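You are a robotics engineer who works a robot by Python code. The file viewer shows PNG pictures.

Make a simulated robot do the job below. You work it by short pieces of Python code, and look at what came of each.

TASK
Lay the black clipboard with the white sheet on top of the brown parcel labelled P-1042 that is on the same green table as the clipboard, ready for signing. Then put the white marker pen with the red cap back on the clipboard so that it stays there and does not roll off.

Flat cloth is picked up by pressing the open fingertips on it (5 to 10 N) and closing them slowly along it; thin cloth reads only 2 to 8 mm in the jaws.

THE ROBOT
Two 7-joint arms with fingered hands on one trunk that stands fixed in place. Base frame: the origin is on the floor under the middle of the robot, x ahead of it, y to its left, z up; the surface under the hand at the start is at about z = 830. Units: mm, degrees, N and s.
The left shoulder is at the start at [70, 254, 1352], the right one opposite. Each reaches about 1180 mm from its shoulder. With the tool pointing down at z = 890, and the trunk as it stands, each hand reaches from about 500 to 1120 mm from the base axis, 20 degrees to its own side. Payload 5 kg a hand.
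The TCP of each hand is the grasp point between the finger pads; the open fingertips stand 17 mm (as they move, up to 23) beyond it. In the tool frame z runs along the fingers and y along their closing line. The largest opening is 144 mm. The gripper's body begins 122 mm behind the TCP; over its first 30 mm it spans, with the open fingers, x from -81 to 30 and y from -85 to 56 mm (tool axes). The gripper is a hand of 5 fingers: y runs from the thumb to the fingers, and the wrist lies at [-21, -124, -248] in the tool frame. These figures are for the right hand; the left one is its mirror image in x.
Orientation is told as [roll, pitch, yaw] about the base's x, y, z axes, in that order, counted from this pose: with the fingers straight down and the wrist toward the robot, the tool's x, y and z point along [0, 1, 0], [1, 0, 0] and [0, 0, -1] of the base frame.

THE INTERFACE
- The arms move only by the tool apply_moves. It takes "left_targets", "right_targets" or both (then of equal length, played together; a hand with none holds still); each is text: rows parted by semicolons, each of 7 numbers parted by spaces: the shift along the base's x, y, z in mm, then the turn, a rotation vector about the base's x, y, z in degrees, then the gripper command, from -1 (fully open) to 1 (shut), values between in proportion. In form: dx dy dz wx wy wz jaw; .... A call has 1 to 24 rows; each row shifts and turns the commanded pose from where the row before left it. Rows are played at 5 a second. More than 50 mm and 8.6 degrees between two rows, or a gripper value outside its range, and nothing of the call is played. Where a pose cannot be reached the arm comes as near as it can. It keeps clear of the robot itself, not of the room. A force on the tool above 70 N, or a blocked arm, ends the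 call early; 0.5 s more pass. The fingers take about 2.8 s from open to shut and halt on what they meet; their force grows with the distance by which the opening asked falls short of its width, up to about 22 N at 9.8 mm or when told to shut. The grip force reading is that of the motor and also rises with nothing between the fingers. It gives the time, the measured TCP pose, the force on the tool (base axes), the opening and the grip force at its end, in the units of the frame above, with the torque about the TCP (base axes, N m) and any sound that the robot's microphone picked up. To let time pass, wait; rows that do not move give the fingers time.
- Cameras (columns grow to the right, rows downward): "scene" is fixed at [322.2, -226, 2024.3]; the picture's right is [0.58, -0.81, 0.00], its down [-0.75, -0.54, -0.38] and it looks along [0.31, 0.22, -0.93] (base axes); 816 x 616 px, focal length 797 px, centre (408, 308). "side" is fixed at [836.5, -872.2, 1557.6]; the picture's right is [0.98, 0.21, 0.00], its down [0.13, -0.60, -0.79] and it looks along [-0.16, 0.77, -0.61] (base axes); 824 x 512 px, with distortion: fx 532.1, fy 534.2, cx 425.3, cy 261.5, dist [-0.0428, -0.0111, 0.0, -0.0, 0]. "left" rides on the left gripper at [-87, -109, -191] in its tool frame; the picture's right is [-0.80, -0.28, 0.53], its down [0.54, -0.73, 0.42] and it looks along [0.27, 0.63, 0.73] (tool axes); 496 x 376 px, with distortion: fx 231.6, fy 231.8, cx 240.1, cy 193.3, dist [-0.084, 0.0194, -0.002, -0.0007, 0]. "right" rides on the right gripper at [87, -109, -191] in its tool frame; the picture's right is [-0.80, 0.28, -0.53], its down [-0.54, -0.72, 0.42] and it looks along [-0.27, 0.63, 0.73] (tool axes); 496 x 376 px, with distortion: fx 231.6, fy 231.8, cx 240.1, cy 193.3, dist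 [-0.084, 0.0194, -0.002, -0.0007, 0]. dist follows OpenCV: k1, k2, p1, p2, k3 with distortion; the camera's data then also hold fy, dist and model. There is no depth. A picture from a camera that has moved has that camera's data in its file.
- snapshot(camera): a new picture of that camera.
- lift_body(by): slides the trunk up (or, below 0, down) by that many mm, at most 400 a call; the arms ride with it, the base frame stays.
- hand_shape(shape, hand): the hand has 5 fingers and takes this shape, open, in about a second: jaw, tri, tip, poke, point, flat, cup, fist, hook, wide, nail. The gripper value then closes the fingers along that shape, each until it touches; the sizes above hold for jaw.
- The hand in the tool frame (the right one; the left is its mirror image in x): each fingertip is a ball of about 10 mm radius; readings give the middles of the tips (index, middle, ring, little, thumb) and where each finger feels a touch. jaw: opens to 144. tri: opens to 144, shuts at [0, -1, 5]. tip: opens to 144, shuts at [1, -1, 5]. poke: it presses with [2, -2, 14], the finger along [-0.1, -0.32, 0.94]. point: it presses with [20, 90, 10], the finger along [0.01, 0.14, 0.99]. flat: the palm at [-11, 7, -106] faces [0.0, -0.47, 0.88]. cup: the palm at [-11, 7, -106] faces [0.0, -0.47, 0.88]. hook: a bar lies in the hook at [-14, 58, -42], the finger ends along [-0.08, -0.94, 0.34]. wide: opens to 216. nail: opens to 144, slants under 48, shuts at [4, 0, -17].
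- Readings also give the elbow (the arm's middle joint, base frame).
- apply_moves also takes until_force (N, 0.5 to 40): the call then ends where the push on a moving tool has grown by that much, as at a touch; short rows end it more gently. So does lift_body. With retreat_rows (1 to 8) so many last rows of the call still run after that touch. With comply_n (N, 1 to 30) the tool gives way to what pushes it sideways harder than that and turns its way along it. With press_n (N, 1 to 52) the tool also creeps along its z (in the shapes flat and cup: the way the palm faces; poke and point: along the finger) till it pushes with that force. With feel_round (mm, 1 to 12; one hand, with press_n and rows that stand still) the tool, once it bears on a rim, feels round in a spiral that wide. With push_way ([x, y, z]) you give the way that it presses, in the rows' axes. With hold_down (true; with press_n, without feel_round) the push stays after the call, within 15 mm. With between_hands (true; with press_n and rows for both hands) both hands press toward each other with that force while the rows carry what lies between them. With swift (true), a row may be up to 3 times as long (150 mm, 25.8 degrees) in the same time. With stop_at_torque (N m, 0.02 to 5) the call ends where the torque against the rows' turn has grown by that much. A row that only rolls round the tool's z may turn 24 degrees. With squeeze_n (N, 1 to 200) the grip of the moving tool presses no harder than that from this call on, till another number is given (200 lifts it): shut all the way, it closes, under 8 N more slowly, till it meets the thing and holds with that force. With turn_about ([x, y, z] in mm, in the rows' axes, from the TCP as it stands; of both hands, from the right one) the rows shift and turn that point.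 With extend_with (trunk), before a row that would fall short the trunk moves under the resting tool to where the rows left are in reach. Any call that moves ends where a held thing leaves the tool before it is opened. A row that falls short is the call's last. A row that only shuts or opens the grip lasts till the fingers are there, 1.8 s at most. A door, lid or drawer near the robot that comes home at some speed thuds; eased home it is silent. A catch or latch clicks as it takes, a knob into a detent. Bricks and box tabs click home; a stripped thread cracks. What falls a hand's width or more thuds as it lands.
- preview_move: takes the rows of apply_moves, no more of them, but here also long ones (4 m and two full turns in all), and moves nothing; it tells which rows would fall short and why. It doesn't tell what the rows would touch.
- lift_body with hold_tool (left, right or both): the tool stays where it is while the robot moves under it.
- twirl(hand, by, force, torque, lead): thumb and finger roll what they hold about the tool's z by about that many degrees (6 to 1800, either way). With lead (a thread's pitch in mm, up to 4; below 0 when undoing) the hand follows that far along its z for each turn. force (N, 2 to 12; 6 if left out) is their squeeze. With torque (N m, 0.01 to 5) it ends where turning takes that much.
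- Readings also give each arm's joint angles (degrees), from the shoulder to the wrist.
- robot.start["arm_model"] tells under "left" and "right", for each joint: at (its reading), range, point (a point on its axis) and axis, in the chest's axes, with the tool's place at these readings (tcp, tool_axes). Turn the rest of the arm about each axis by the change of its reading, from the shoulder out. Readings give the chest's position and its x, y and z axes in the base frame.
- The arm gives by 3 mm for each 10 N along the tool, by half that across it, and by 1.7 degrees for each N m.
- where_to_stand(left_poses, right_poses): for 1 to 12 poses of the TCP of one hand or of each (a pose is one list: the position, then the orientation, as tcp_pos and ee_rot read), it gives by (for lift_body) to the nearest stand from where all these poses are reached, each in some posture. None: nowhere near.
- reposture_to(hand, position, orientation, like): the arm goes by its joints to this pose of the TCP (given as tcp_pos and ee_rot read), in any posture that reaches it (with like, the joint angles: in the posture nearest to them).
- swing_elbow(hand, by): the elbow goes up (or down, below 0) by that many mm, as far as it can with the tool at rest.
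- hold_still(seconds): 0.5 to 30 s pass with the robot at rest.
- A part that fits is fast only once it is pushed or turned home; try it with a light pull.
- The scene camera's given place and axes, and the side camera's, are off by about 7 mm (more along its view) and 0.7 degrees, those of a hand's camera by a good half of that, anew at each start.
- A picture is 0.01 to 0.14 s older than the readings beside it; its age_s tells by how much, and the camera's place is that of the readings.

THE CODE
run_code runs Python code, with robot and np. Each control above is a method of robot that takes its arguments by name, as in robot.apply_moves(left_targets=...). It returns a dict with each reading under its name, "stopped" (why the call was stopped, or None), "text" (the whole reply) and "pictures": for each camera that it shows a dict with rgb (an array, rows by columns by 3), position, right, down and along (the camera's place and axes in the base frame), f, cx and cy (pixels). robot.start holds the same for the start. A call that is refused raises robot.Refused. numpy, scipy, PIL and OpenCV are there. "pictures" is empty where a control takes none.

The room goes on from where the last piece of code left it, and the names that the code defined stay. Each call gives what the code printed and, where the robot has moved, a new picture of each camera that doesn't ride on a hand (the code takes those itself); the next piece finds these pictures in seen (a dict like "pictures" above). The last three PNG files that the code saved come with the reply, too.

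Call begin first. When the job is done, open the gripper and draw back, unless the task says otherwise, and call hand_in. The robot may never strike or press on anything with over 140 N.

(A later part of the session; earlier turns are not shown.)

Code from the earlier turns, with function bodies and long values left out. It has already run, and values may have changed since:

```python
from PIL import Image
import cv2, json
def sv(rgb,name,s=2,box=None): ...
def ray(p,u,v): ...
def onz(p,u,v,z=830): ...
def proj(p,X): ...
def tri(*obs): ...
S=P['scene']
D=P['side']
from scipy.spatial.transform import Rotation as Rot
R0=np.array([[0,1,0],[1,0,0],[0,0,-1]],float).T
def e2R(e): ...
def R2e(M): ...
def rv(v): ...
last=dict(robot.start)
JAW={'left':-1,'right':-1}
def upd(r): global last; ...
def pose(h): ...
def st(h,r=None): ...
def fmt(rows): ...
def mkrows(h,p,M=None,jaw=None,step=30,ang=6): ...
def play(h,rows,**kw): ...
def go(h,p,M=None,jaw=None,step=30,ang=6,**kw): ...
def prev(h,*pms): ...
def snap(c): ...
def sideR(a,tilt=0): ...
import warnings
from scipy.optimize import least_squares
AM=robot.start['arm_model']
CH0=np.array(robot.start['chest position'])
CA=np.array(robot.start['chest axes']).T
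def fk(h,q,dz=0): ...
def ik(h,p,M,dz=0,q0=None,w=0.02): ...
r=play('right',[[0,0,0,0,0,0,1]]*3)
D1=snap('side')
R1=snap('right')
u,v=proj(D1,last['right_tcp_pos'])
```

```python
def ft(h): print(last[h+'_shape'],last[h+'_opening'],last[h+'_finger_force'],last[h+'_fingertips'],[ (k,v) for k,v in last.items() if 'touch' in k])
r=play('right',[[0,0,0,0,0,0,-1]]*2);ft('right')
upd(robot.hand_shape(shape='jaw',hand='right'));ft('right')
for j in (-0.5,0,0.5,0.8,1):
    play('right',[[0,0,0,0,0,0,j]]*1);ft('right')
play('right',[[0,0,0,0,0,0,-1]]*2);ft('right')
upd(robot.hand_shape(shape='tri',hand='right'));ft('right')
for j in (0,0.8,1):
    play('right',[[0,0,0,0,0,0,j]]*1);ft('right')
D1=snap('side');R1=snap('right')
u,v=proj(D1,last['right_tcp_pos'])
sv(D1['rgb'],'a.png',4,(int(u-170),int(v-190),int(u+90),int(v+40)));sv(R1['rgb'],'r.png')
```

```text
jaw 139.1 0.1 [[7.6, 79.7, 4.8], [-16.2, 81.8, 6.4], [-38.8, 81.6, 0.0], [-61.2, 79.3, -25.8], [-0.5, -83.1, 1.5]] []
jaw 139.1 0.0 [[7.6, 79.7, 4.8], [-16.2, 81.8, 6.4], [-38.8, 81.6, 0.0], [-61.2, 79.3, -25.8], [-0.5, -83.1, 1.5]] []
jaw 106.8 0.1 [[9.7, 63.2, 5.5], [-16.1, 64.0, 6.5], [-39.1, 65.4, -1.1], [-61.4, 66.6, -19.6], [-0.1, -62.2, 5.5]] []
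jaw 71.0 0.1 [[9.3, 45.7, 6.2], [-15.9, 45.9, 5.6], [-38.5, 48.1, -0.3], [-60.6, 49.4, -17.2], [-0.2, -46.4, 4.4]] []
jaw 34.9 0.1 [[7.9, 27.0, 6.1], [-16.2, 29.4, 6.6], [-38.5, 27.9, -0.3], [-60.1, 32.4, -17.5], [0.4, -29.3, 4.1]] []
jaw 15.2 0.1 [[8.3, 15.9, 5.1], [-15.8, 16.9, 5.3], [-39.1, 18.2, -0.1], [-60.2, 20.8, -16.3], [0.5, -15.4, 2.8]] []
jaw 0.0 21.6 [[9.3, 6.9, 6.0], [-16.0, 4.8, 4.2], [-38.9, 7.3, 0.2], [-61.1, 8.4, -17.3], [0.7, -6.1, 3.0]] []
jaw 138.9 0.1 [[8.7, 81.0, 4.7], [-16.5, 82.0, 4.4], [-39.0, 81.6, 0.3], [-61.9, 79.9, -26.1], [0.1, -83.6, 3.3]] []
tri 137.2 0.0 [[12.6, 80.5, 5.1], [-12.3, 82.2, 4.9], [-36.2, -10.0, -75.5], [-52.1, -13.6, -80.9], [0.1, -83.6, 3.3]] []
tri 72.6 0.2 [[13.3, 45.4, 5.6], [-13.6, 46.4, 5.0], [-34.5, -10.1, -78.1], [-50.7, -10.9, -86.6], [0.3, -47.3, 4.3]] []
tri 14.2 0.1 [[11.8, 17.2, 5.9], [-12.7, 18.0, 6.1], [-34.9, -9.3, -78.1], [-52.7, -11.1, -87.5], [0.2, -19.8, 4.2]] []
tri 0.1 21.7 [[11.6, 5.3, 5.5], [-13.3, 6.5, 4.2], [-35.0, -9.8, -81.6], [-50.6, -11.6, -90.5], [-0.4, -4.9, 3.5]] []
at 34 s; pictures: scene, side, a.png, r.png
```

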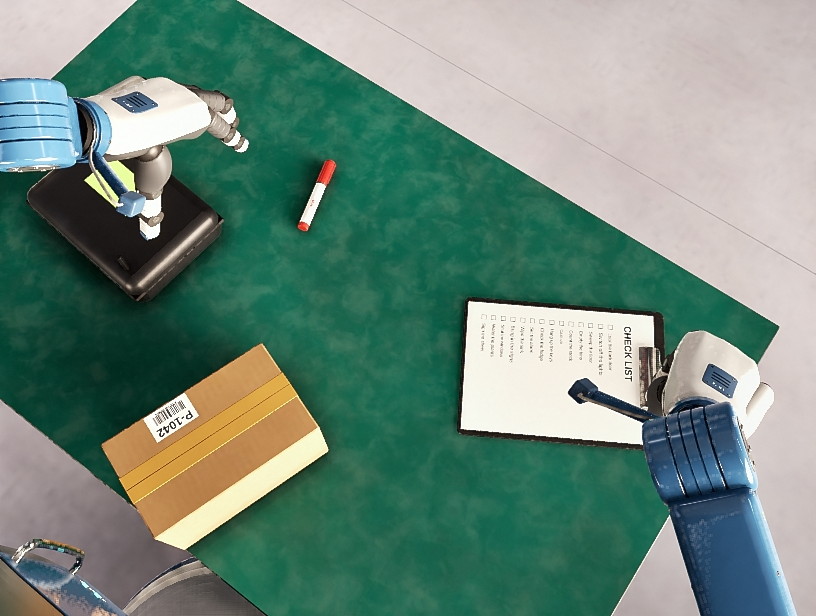

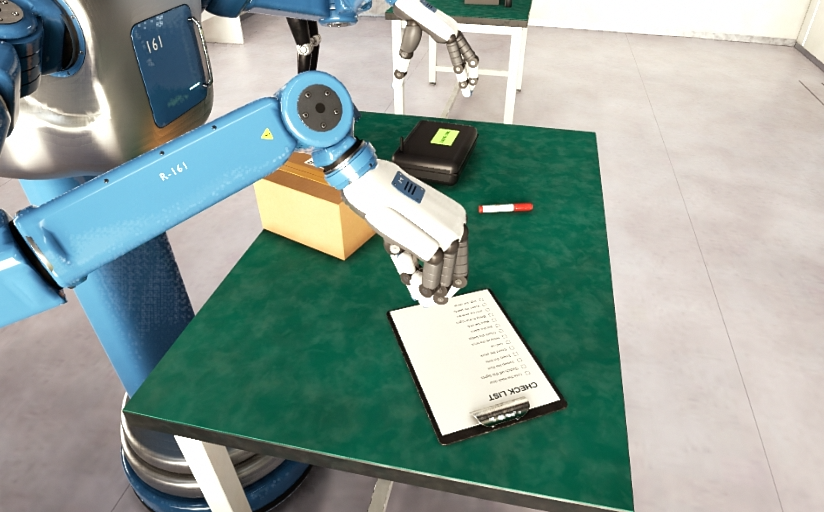

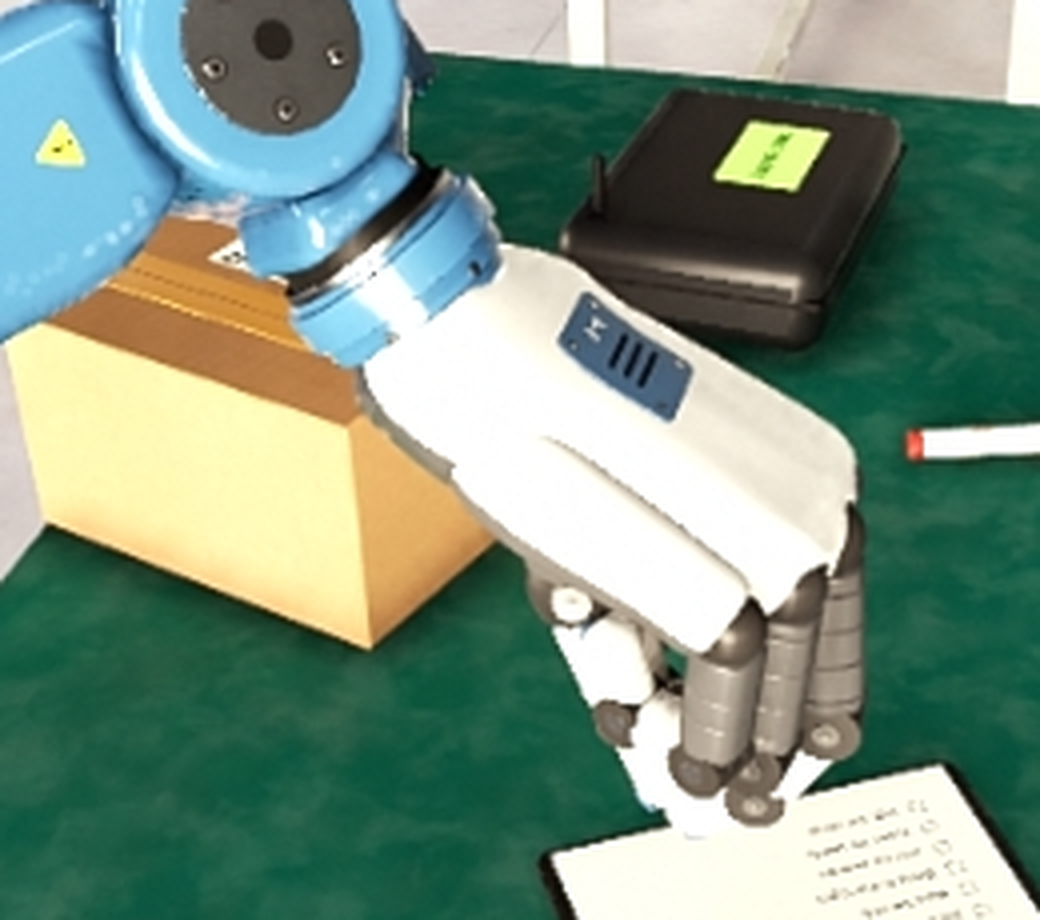

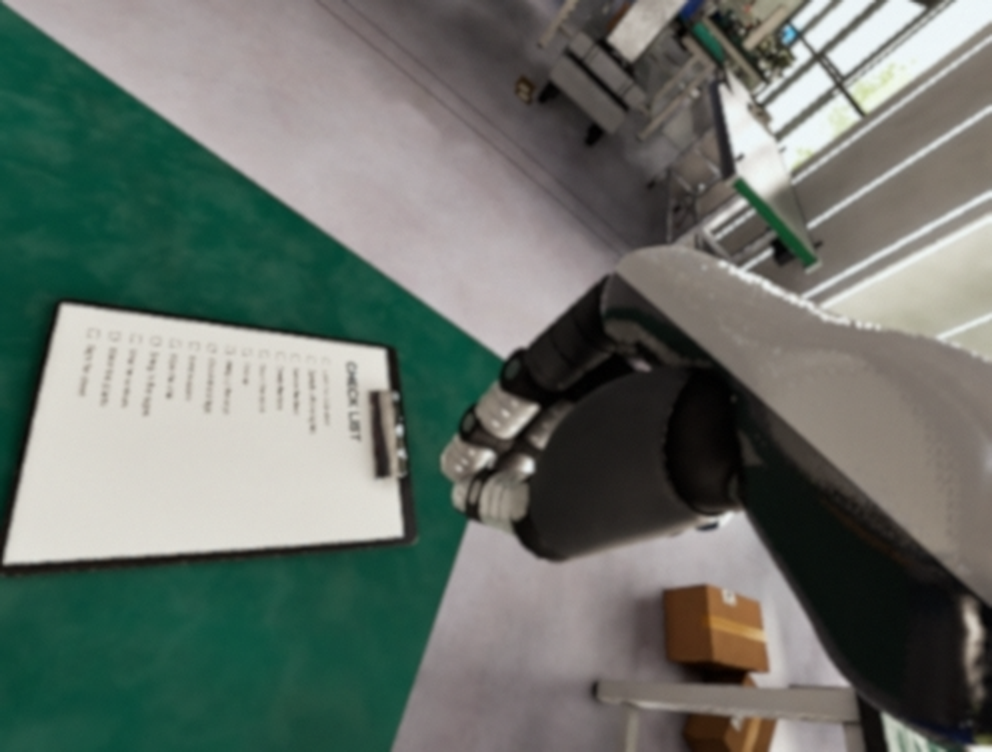

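```python
play('right',[[0,0,0,0,0,0,-1]]*2)
upd(robot.hand_shape(shape='jaw',hand='right'))
play('right',[[0,0,0,0,0,0,-0.9]]);ft('right')
print('trunk handle',tri((S,78,556),(D,207,84)),tri((S,20,556),(D,196,15)))
S2=seen['scene'];D2=seen['side']
def board(cs):
    cs=np.array(cs)[:,:2]  # bottom-left, bottom-right, top-right, top-left of the text
    c=cs.mean(0);u=(cs[2]+cs[3]-cs[0]-cs[1])/2;v=(cs[0]+cs[3]-cs[1]-cs[2])/2
    return c,np.degrees(np.arctan2(u[1],u[0])),np.linalg.norm(u),np.linalg.norm(v)
print(board([(790,-13),(599,-125),(763,-401),(954,-284)]))
C=np.array([776.5,-206]);a0=-59
u_=np.array([np.cos(np.radians(a0)),np.sin(np.radians(a0))]);v_=np.array([-u_[1],u_[0]])
T0=C+28*v_-5*u_
go('right',[*T0,950],e2R([0,-0.9,a0]))
go('right',[*T0,875],e2R([0,-0.9,a0]),step=20)
r=go('right',[T0[0],T0[1],835],e2R([0,-0.9,a0]),step=2.5,until_force=3);print(r['text'])
sv(snap('right')['rgb'],'r.png')
```

```text
jaw 133.9 0.0 [[9.4, 78.0, 4.9], [-16.1, 78.0, 5.4], [-39.6, 79.6, 1.6], [-61.2, 77.1, -24.8], [-0.3, -80.3, 4.7]] []
trunk handle (array([ 183.8,   82.3, 1189.7]), [3.9, 3.9]) (array([ 184.8,   79.4, 1321.4]), [6.4, 6.4])
(array([ 776.5, -205.8]), np.float64(-59.05164970028255), np.float64(318.9016306010366), np.float64(222.6909293168449))
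right t 44.2 pos [800.1, -186.3, 948.5] rot [-0.3, -1.3, -58.9] F [0.4, -0.8, -0.1] T [0.01, 0.01, 0.02] open 133.8 ff 0.1 q [59.3, 26.2, -65.7, 91.7, 25.2, -113.4, 105.3] elb [452.5, -431.6, 1143.7] stop None
right t 46.1 pos [796.4, -188.0, 877.2] rot [0.3, -0.8, -58.9] F [0.2, 0.3, -0.7] T [0.08, -0.01, -0.02] open 133.8 ff 0.1 q [55.1, 25.9, -67.5, 88.5, 22.6, -107.4, 107.3] elb [437.6, -428.0, 1114.4] stop None
STOP stopped in row 12 (right hand): the force on the tool changed by as much as was asked; the commanded pose now lies on the row's line, as far along as the tool got
right t 49.1 pos [797.5, -188.5, 849.3] rot [0.3, -1.0, -59.0] F [-0.3, 1.3, 2.0] T [-0.07, -0.06, 0.02] open 134.8 ff 0.1 q [53.6, 25.3, -67.9, 86.5, 21.1, -105.2, 107.6] elb [429.3, -424.1, 1104.5] stop stopped in row 12 (right hand): the force on the tool changed by as much as was asked; the commanded pose now lies on the row's line, as far along as the tool got
clock: 49.1
left_tcp_pos: [601.3, 312.9, 1130.3]
left_ee_rot: [-0.1, 0.2, 0.0]
left_contact_force: [0.7, -0.3, -0.3]
left_ft_torque: [-0.01, -0.01, 0.02]
left_opening: 143.7
left_finger_force: 0.1
left_shape: jaw
left_fingertips: [[-8.9, 80.9, 4.9], [15.9, 82.6, 5.9], [39.0, 83.1, -0.1], [61.0, 80.1, -26.0], [-0.4, -83.3, 2.7]]
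left_joint angles: [46.0, 64.2, -34.6, 135.0, 55.1, -92.2, 54.4]
left_elbow: [249.8, 666.1, 1218.8]
right_tcp_pos: [797.5, -188.5, 849.3]
right_ee_rot: [0.3, -1.0, -59.0]
right_contact_force: [-0.3, 1.3, 2.0]
right_ft_torque: [-0.07, -0.06, 0.02]
right_opening: 134.8
right_finger_force: 0.1
right_shape: jaw
right_fingertips: [[9.4, 78.0, 4.9], [-15.0, 78.2, 6.1], [-39.3, 79.0, 0.3], [-61.2, 77.1, -24.8], [-0.3, -80.3, 4.7]]
right_touch: [-, [-13.6, 80.6, 16.8], -, -, -]
right_joint angles: [53.6, 25.3, -67.9, 86.5, 21.1, -105.2, 107.6]
right_elbow: [429.3, -424.1, 1104.5]
right joints allow a turn about the tool's z of: [70.0, -260.0]
trunk travel left (down, up): [-450.0, 490.0]
chest position: [7.1, 0.5, 1352.4]
chest axes: [[1.0, 0.0, -0.0052], [0.0, 1.0, -0.0013], [0.0052, 0.0013, 1.0]]
stopped in row 12 (right hand): the force on the tool changed by as much as was asked; the commanded pose now lies on the row's line, as far along as the tool got
at 49 s; pictures: scene, side, r.png
```

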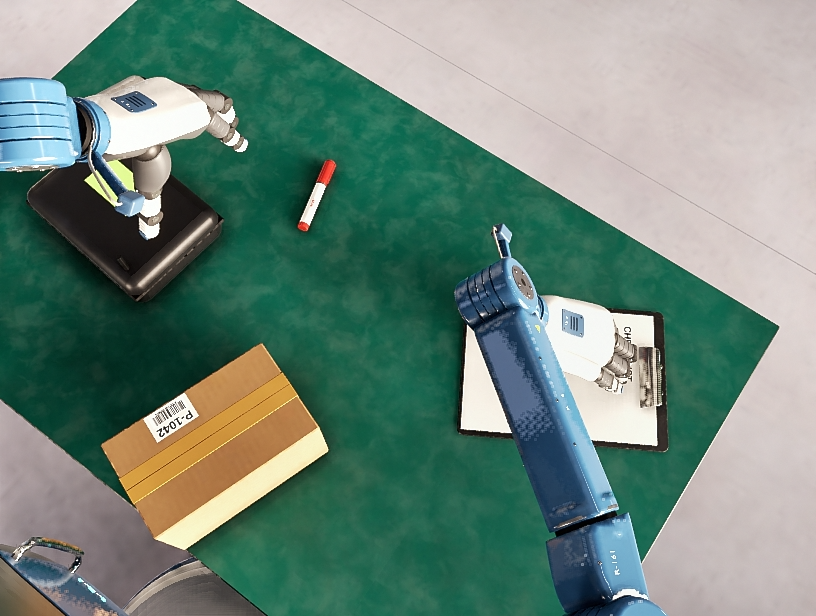

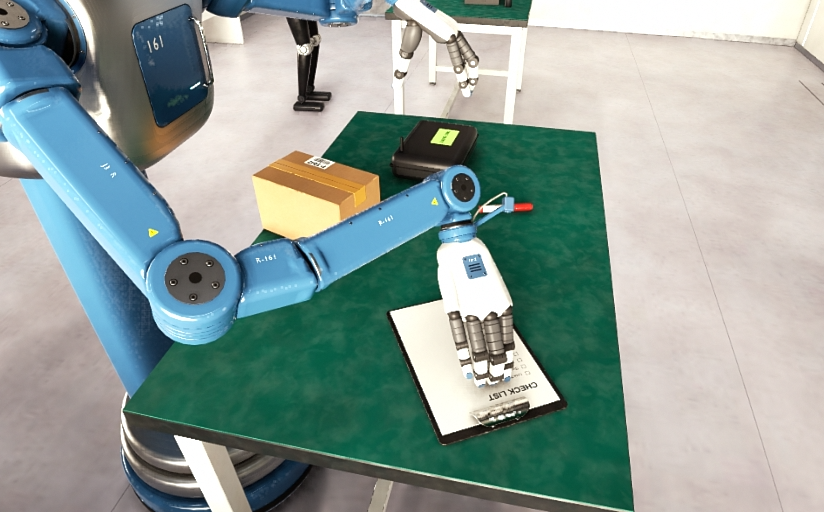

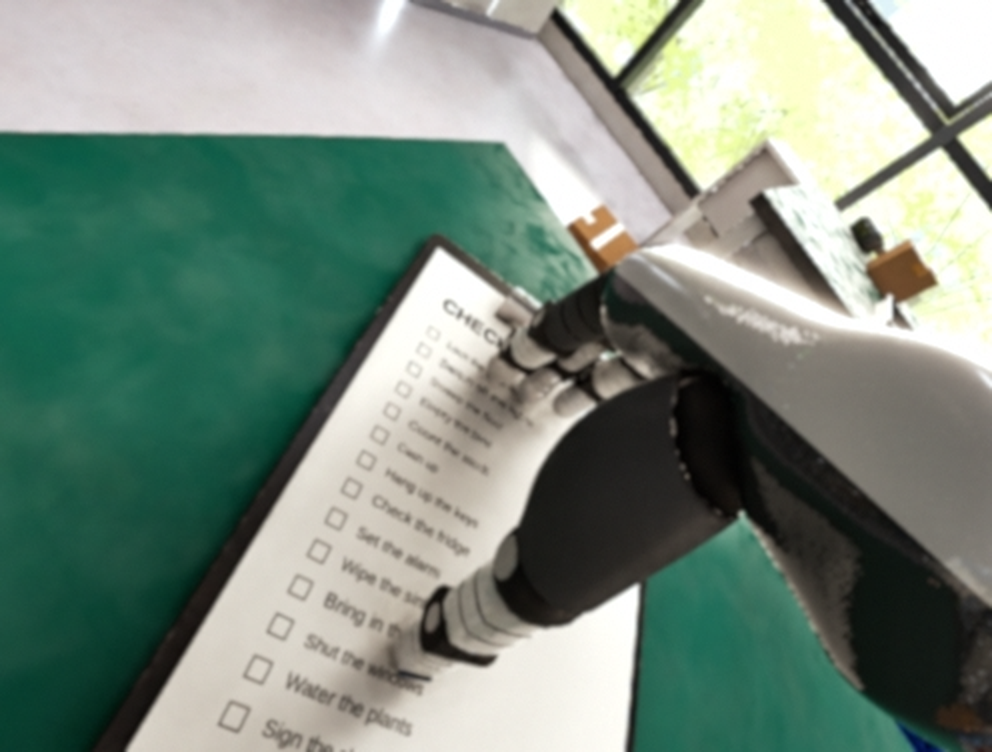

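```python
r=play('right',[[0,0,0,0,0,0,-0.9]]*8,press_n=9);st('right');ft('right')
r=play('right',[[-5,-1,0,0,0,1.2,-0.9]]*10,press_n=9);st('right');ft('right')
sv(snap('right')['rgb'],'r.png')
```

```text
right t 51.2 pos [797.3, -187.4, 849.5] rot [0.1, -1.2, -59.1] F [-0.3, 1.7, 10.5] T [-0.26, -0.03, 0.09] open 132.1 ff 0.0 q [53.6, 24.9, -68.0, 86.0, 20.8, -105.3, 107.6] elb [431.5, -421.0, 1103.3] stop None
jaw 132.1 0.0 [[9.4, 78.0, 4.9], [-15.7, 79.3, 4.4], [-39.3, 79.0, 0.3], [-61.2, 77.1, -24.8], [0.6, -78.3, 4.2]] [('right_touch', [None, [-13.1, 81.7, 16.9], None, None, [1.1, -78.2, 13.3]])]
right t 53.7 pos [749.8, -198.5, 849.4] rot [0.3, -1.1, -47.4] F [1.9, 1.4, 9.9] T [-0.2, -0.14, 0.05] open 129.8 ff 0.1 q [50.6, 32.5, -69.2, 98.9, 20.3, -101.7, 102.4] elb [395.6, -479.3, 1100.1] stop None
jaw 129.8 0.1 [[9.4, 78.0, 4.9], [-15.0, 78.2, 6.1], [-39.3, 79.0, 0.3], [-61.2, 77.1, -24.8], [-0.6, -74.2, 4.9]] [('right_touch', [None, [-15.3, 80.9, 17.1], None, None, [2.9, -80.2, 13.8]])]
at 54 s; pictures: scene, side, r.png
```

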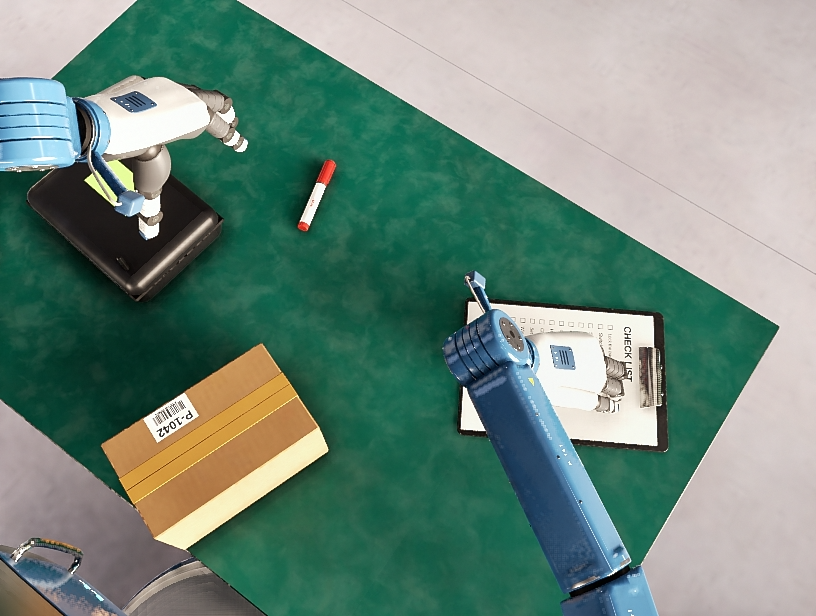

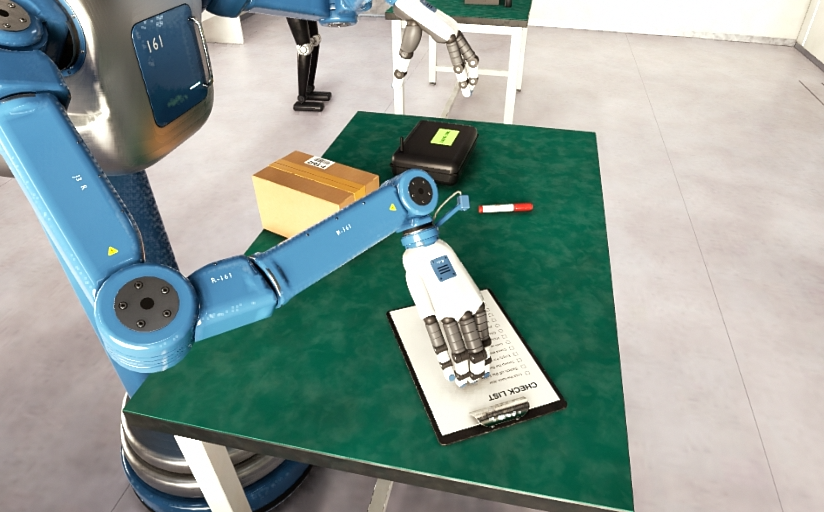

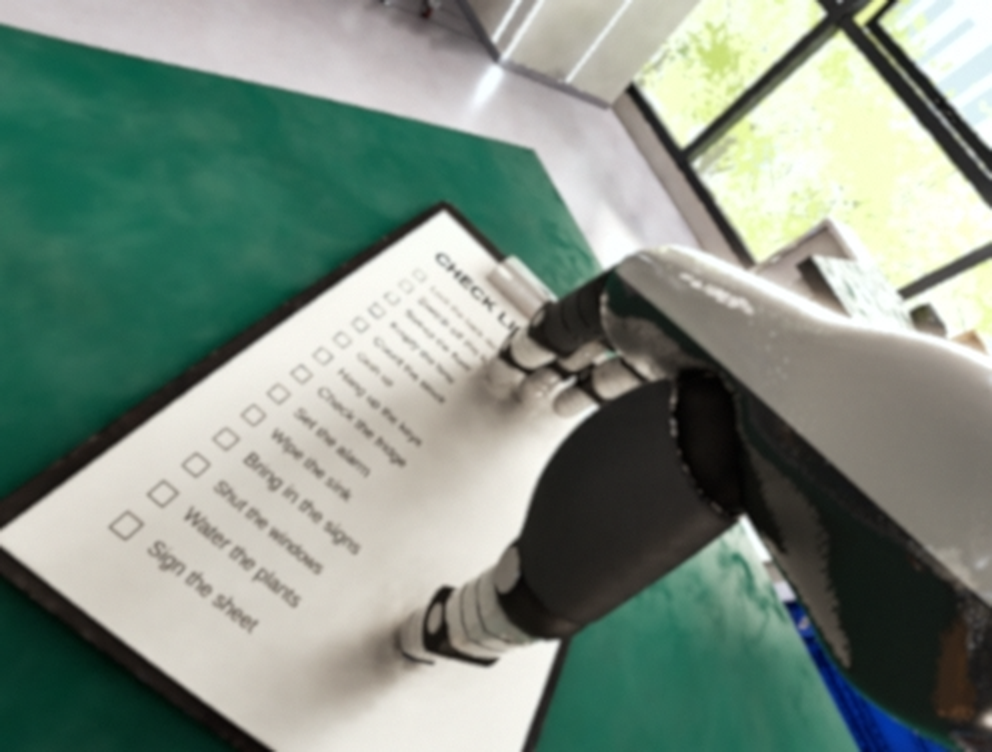

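```python
p,M=pose('right')
go('right',p+[0,0,70],M,step=15)
upd(robot.hand_shape(shape='flat',hand='right'));ft('right')
A=snap('side');u,v=proj(A,last['right_tcp_pos']);sv(A['rgb'],'a.png',4,(int(u-110),int(v-130),int(u+120),int(v+90)))
upd(robot.hand_shape(shape='wide',hand='right'));ft('right')
play('right',[[0,0,0,0,0,0,-1]]);ft('right')
A=snap('side');sv(A['rgb'],'b.png',4,(int(u-110),int(v-130),int(u+120),int(v+90)))
sv(snap('right')['rgb'],'r.png')
```

```text
right t 55.6 pos [748.0, -196.4, 914.9] rot [0.2, -1.1, -47.3] F [1.1, 0.6, -0.2] T [0.01, -0.02, 0.0] open 135.5 ff 0.0 q [53.7, 33.4, -66.6, 103.5, 23.4, -107.6, 100.6] elb [408.1, -482.6, 1124.5] stop None
flat 0.0 0.0 [[15.4, 127.9, -24.8], [-16.7, 146.1, -23.4], [-45.8, 131.6, -27.5], [-77.0, 104.8, -48.5], [62.8, 77.5, -65.6]] []
wide 178.2 0.0 [[9.2, 118.4, -25.7], [-15.0, 120.8, -22.8], [-39.7, 122.5, -30.2], [-66.8, 112.1, -57.1], [7.9, -108.4, -13.1]] []
wide 214.5 0.0 [[9.2, 118.4, -25.7], [-14.6, 118.0, -23.6], [-39.6, 119.4, -28.3], [-66.2, 111.5, -57.2], [0.0, -119.8, -22.7]] []
at 58 s; pictures: scene, side, a.png, b.png, r.png
```

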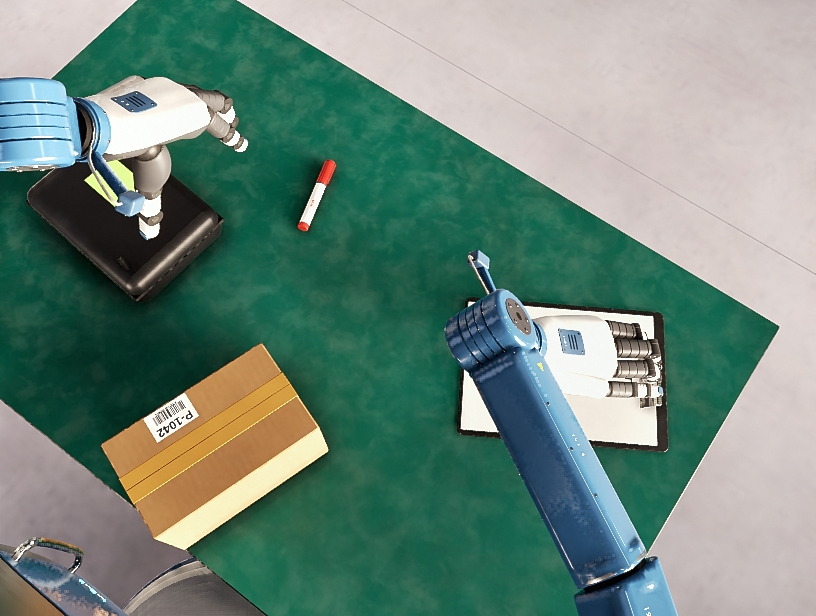

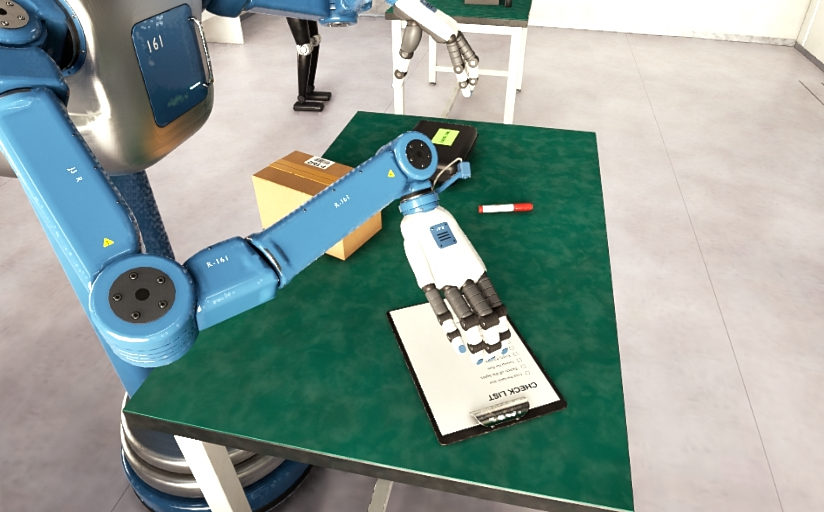

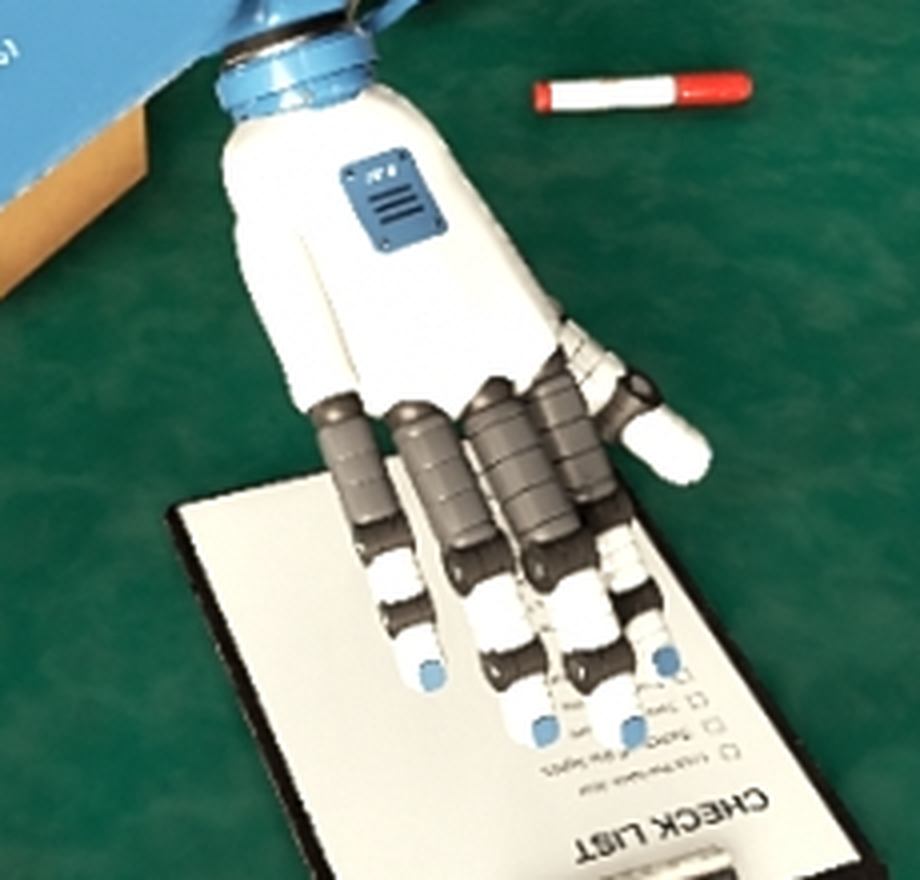

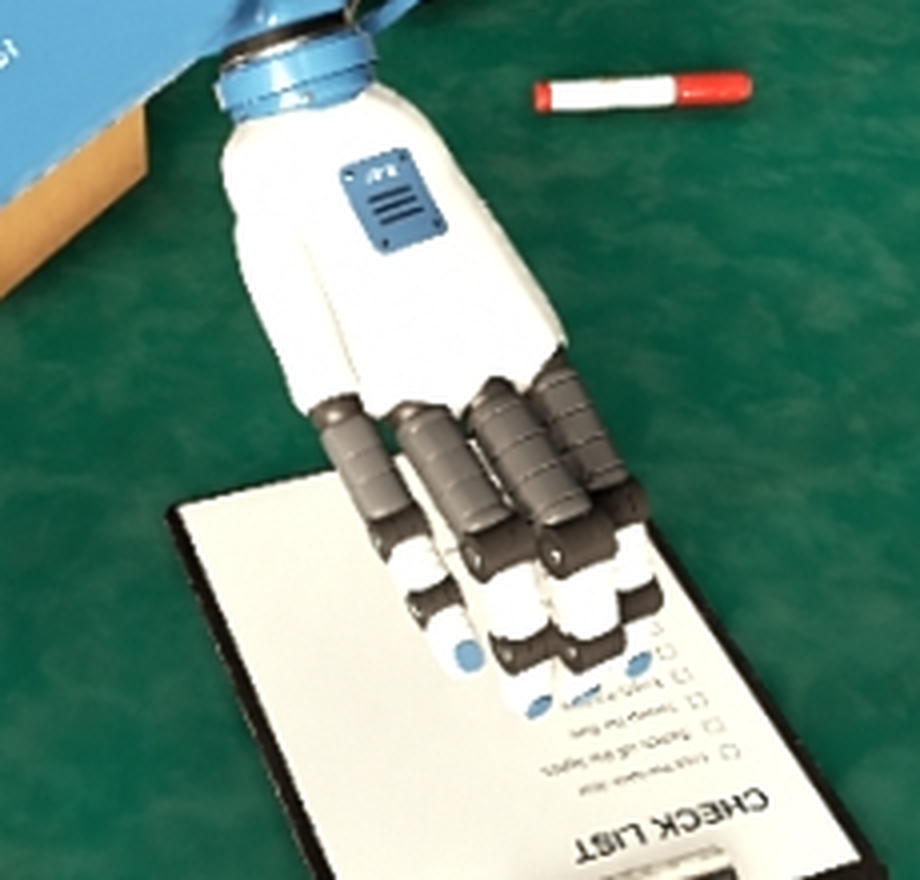

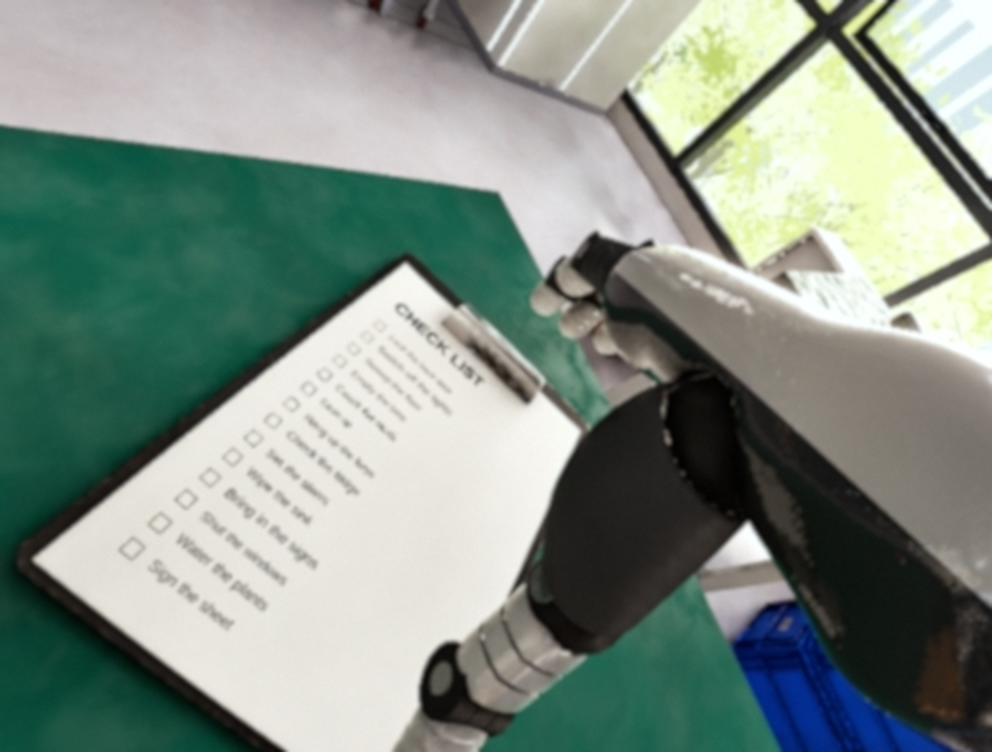

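```python
upd(robot.hand_shape(shape='flat',hand='right'));JAW['right']=-1
Mf=e2R([0,-10,-10]);tipf=np.array([-16,138,-24.])
tgt=np.array([776,-206,0.])
p=tgt+[0,0,900]-Mf@tipf
go('right',p+[0,0,20],Mf);ft('right')
go('right',p+[0,0,-35],Mf,step=15)
r=go('right',p+[0,0,-65],Mf,step=2.5,until_force=3);ft('right')
r=play('right',[[0,0,0,0,0,0,-1]]*8,press_n=10,push_way=[0,0,-1]);st('right');ft('right')
r=play('right',[[-4,0,0,0,0,0,-1]]*10,press_n=10,push_way=[0,0,-1]);st('right');ft('right')
```

```text
right t 60.8 pos [648.3, -170.3, 872.6] rot [-0.4, -9.8, -9.7] F [0.0, -0.7, -0.7] T [-0.05, -0.01, 0.01] open 136.8 ff 0.0 q [48.7, 46.6, -79.4, 123.3, 8.7, -84.9, 87.0] elb [333.1, -571.0, 1129.5] stop None
flat 136.8 0.0 [[16.9, 135.7, -34.8], [-15.0, 149.4, -26.8], [-46.7, 139.4, -33.7], [-77.5, 105.0, -49.1], [57.8, 80.7, -67.1]] []
right t 62.5 pos [648.7, -167.3, 818.1] rot [0.1, -9.9, -10.0] F [0.0, -0.6, -0.6] T [-0.03, 0.02, -0.01] open 136.8 ff 0.0 q [45.2, 45.1, -81.2, 118.5, 3.9, -80.7, 89.5] elb [327.5, -560.7, 1105.9] stop None
right t 65.4 pos [649.2, -166.7, 787.6] rot [0.1, -10.5, -10.1] F [-0.4, 0.3, 2.5] T [-0.09, -0.33, -0.03] open 136.8 ff 0.0 q [43.7, 44.2, -82.7, 115.6, 0.9, -78.6, 91.3] elb [323.6, -552.8, 1096.1] stop None
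flat 136.8 0.0 [[16.9, 135.7, -34.8], [-15.3, 152.4, -28.8], [-46.7, 139.4, -33.7], [-77.5, 105.0, -49.1], [57.8, 80.7, -67.1]] [('right_touch', [None, [-15.2, 150.0, -21.2], None, None, None])]
right t 67.5 pos [651.3, -165.9, 779.2] rot [0.1, -12.0, -10.0] F [1.6, -0.6, 7.6] T [-0.33, -1.03, -0.02] open 0.0 ff 0.1 q [42.9, 43.8, -82.9, 114.9, -1.7, -78.2, 92.1] elb [318.4, -549.9, 1090.4] stop None
flat 0.0 0.1 [[16.8, 138.0, -35.5], [-14.4, 152.1, -31.3], [-45.9, 139.2, -34.4], [-77.5, 105.0, -49.1], [57.8, 80.7, -67.1]] [('right_touch', [None, [-15.3, 151.2, -23.1], [-46.0, 136.7, -26.1], None, None])]
right t 70.0 pos [612.6, -166.5, 781.6] rot [0.1, -12.9, -9.7] F [3.9, 0.2, 12.5] T [-0.51, -1.37, 0.18] open 0.0 ff 0.1 q [40.0, 45.4, -83.5, 119.4, -5.7, -80.8, 93.3] elb [299.6, -560.7, 1084.7] stop None
flat 0.0 0.1 [[16.9, 135.7, -33.1], [-15.4, 150.3, -26.5], [-45.7, 137.8, -33.0], [-77.5, 105.0, -49.1], [57.8, 80.7, -67.1]] [('right_touch', [None, [-15.0, 149.2, -19.7], None, None, None])]
at 70 s; pictures: scene, side
```

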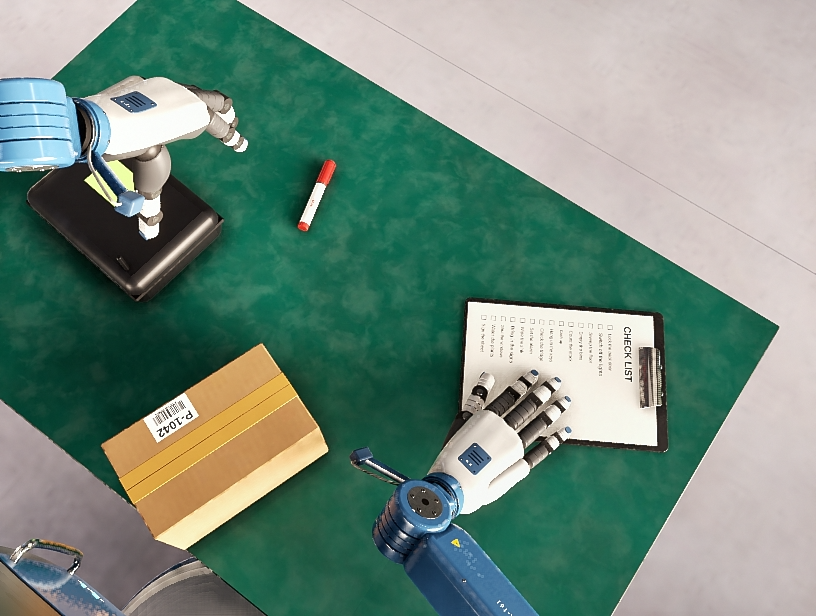

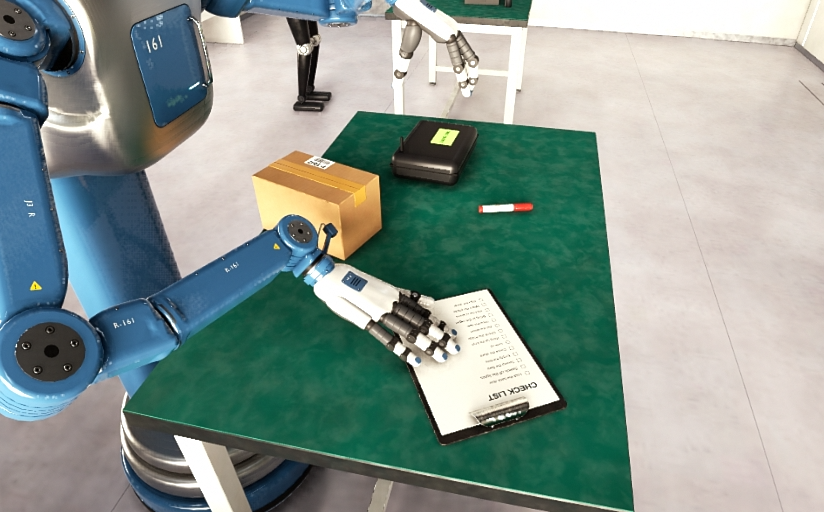

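```python
p,M=pose('right')
go('right',p+[15,-10,60],M,step=15)
go('right',[760,-200,950],e2R([0,0,-25]))
upd(robot.hand_shape(shape='jaw',hand='right'));play('right',[[0,0,0,0,0,0,-0.9]]);ft('right')
def uv(a): 
    u=np.array([np.cos(np.radians(a)),np.sin(np.radians(a))]);return u,np.array([-u[1],u[0]])
def pushpose(C,a,uo,gap,z):
    u,v=uv(a);M=e2R([0,-1.2,a+5.7])
    mid=np.array(C)+uo*u+(111.5+8+gap)*v
    return np.array([*(mid-(M@np.array([-7.5,0,0]))[:2]),z]),M
p,M=pushpose(C,-59,-55,18,865);print(p)
prev('right',(p+[0,0,30],M),(p-[0,0,20],M))
def ortho(P_,z,xr,yr,name,s=1.5,marks=()):
    xs=np.arange(xr[1],xr[0],-1/s);ys=np.arange(yr[1],yr[0],-1/s)
    X,Y=np.meshgrid(xs,ys,indexing='ij');W=np.stack([X,Y,np.full_like(X,z)],-1)-P_['position']
    c=np.stack([W@P_['right'],W@P_['down'],W@P_['along']],-1);x=c[...,0]/c[...,2];y=c[...,1]/c[...,2]
    k=P_.get('dist',np.zeros(5));r2=x*x+y*y;f=1+k[0]*r2+k[1]*r2*r2
    xd=x*f+2*k[2]*x*y+k[3]*(r2+2*x*x);yd=y*f+k[2]*(r2+2*y*y)+2*k[3]*x*y
    im=cv2.remap(np.asarray(P_['rgb']).astype('uint8'),(xd*P_['f']+P_['cx']).astype('f4'),(yd*P_.get('fy',P_['f'])+P_['cy']).astype('f4'),cv2.INTER_CUBIC)
    raw=im.copy()
    for gx in range(int(np.ceil(xr[0]/50)*50),xr[1],50):
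        r=int((xr[1]-gx)*s);im[r,::4]=(255,0,255);cv2.putText(im,str(gx),(2,r-2),0,0.4,(255,255,0),1)
    for gy in range(int(np.ceil(yr[0]/50)*50),yr[1],50):
        r=min(int((yr[1]-gy)*s),im.shape[1]-1);im[::4,r]=(255,0,255);cv2.putText(im,str(gy),(r+2,12),0,0.4,(255,255,0),1)
    for poly in marks:
        q=np.array([[(yr[1]-m[1])*s,(xr[1]-m[0])*s] for m in poly]).round().astype('int32');cv2.polylines(im,[q],True,(255,0,0),1)
    if name: Image.fromarray(im).save(name)
    return raw
def rect(C,a,L=319,W=223):
    u,v=uv(a);return [np.array(C)+i*L/2*u+j*W/2*v for i,j in((-1,1),(-1,-1),(1,-1),(1,1))]
go('right',p+[0,0,30],M)
go('right',p,M,step=15)
sv(snap('right')['rgb'],'r.png')
```

```text
right t 71.5 pos [623.6, -175.9, 832.8] rot [0.1, -10.0, -10.1] F [-0.2, 0.6, -0.4] T [0.06, 0.03, 0.02] open 0.0 ff 0.1 q [43.8, 47.6, -80.0, 123.4, 3.6, -83.0, 89.2] elb [310.4, -574.9, 1112.2] stop None
right t 73.6 pos [760.5, -201.1, 951.0] rot [0.0, -0.2, -25.0] F [-0.3, 0.4, -0.7] T [0.0, 0.01, 0.0] open 0.0 ff 0.1 q [58.3, 40.2, -68.5, 107.8, 29.9, -93.3, 83.3] elb [397.9, -529.6, 1164.7] stop None
jaw 134.4 0.0 [[9.0, 78.9, 5.1], [-15.4, 79.2, 4.8], [-38.6, 79.2, 0.0], [-60.8, 75.6, -25.3], [-0.5, -79.5, 4.0]] []
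[872.  -83.6 865. ]
every row is in reach
right fingertips at the last pose, as now bent (base frame): [[926.0, -141.0, 842.0], [907.0, -156.0, 842.0], [888.0, -170.0, 847.0], [868.0, -181.0, 872.0], [825.0, -21.0, 839.0]]
right t 77.1 pos [871.6, -83.4, 892.9] rot [-0.2, -1.6, -53.0] F [0.3, -0.4, -0.2] T [-0.01, 0.03, -0.01] open 134.3 ff 0.0 q [61.2, 11.9, -69.1, 70.4, 20.8, -101.8, 100.5] elb [481.8, -317.9, 1139.4] stop None
right t 78.1 pos [872.6, -82.6, 865.0] rot [0.3, -1.0, -53.6] F [0.2, 0.1, -0.2] T [0.02, 0.01, -0.03] open 134.3 ff 0.1 q [60.0, 11.4, -69.9, 68.4, 20.6, -99.2, 102.0] elb [480.1, -315.1, 1130.9] stop None
at 78 s; pictures: scene, side, r.png
```

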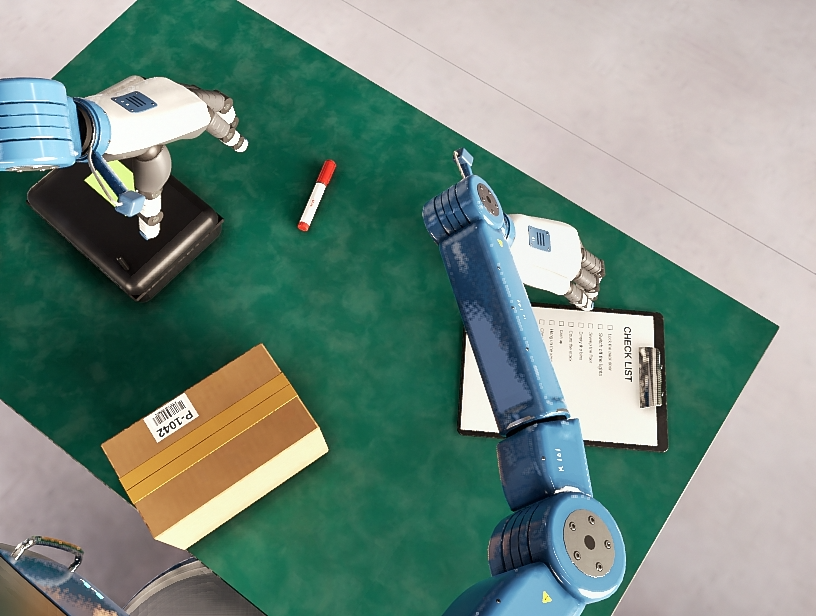

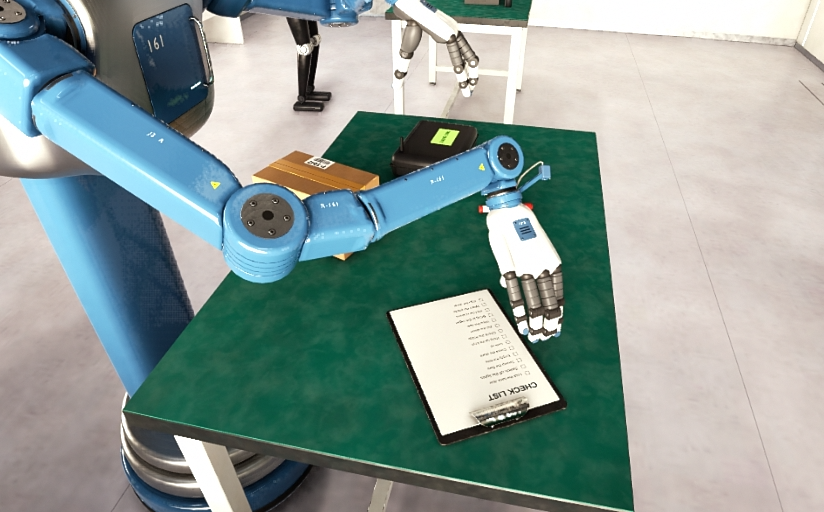

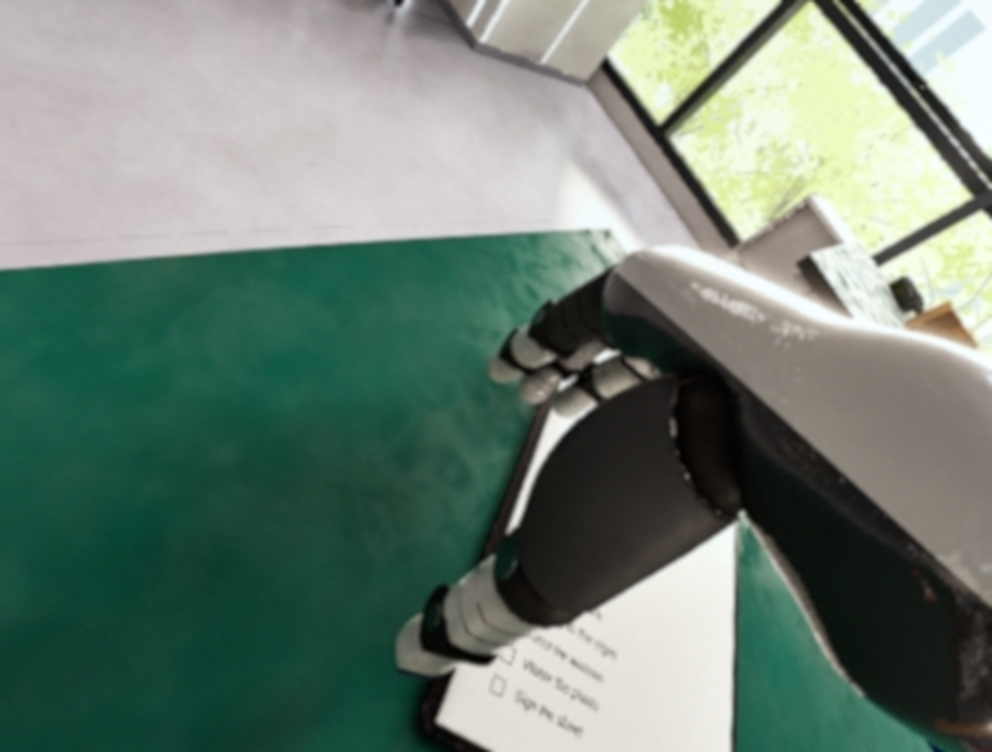

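```python
r=go('right',[p[0],p[1],835],M,step=2,until_force=2.5);ft('right')
r=play('right',[[0,0,0,0,0,0,-0.9]]*5,press_n=3);st('right');ft('right')
u_,v_=uv(-59)
r=play('right',[[-5*v_[0],-5*v_[1],0,0,0,0,-0.9]]*8,press_n=2);st('right');ft('right')
r=play('right',[[-5*v_[0],-5*v_[1],0,0,0,0,-0.9]]*8,press_n=2);st('right');ft('right')
sv(snap('right')['rgb'],'r.png')
```

```text
STOP stopped in row 13 (right hand): the force on the tool changed by as much as was asked; the commanded pose now lies on the row's line, as far along as the tool got
right t 81.2 pos [872.1, -83.7, 845.5] rot [0.3, -1.0, -53.6] F [0.3, -0.1, 2.0] T [0.03, 0.05, -0.02] open 134.3 ff 0.0 q [58.9, 10.9, -70.0, 66.6, 19.7, -97.4, 102.2] elb [473.8, -309.2, 1125.1] stop stopped in row 13 (right hand): the force on the tool changed by as much as was asked; the commanded pose now lies on the row's line, as far along as the tool got
jaw 134.3 0.0 [[9.0, 78.9, 5.1], [-15.4, 79.2, 4.8], [-38.6, 79.2, 0.0], [-60.2, 76.7, -23.6], [-0.5, -79.5, 4.0]] [('right_touch', [None, [-14.5, 81.6, 17.0], None, None, [0.0, -80.5, 13.9]])]
right t 82.5 pos [872.4, -83.5, 845.5] rot [0.2, -1.3, -53.4] F [0.7, 0.2, 2.7] T [-0.04, -0.04, -0.06] open 133.7 ff 0.1 q [58.9, 10.8, -70.1, 66.5, 19.5, -97.4, 102.0] elb [472.8, -310.6, 1123.6] stop None
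jaw 133.7 0.1 [[9.0, 78.9, 5.1], [-15.8, 78.5, 6.4], [-38.6, 79.2, 0.0], [-60.2, 76.7, -23.6], [0.3, -80.2, 3.9]] [('right_touch', [None, [-12.9, 81.3, 17.0], None, None, [-0.6, -80.4, 13.8]])]
right t 84.7 pos [838.6, -104.1, 845.7] rot [0.3, -1.1, -53.4] F [1.2, 1.9, 2.6] T [0.08, 0.06, 0.0] open 130.6 ff 0.0 q [56.3, 15.6, -69.5, 75.7, 19.1, -100.8, 103.5] elb [460.3, -349.0, 1108.5] stop None
jaw 130.6 0.0 [[9.0, 78.9, 5.1], [-14.2, 77.9, 5.9], [-38.6, 79.2, 0.0], [-60.2, 76.7, -23.6], [0.5, -75.8, 4.3]] [('right_touch', [None, [-20.1, 79.7, 14.9], None, None, [-1.1, -78.3, 12.4]])]
right t 86.8 pos [804.4, -125.1, 845.9] rot [0.4, -1.2, -53.3] F [1.4, 1.1, 2.9] T [0.04, 0.03, 0.01] open 130.5 ff 0.1 q [53.8, 19.9, -68.9, 83.8, 18.6, -103.7, 104.8] elb [441.6, -383.2, 1098.9] stop None
jaw 130.5 0.1 [[9.0, 78.9, 5.1], [-15.9, 77.8, 6.0], [-38.6, 79.2, 0.0], [-60.2, 76.7, -23.6], [-0.2, -74.0, 4.5]] [('right_touch', [None, [-21.2, 78.9, 16.0], None, None, [0.8, -77.6, 13.8]])]
at 87 s; pictures: scene, side, r.png
```

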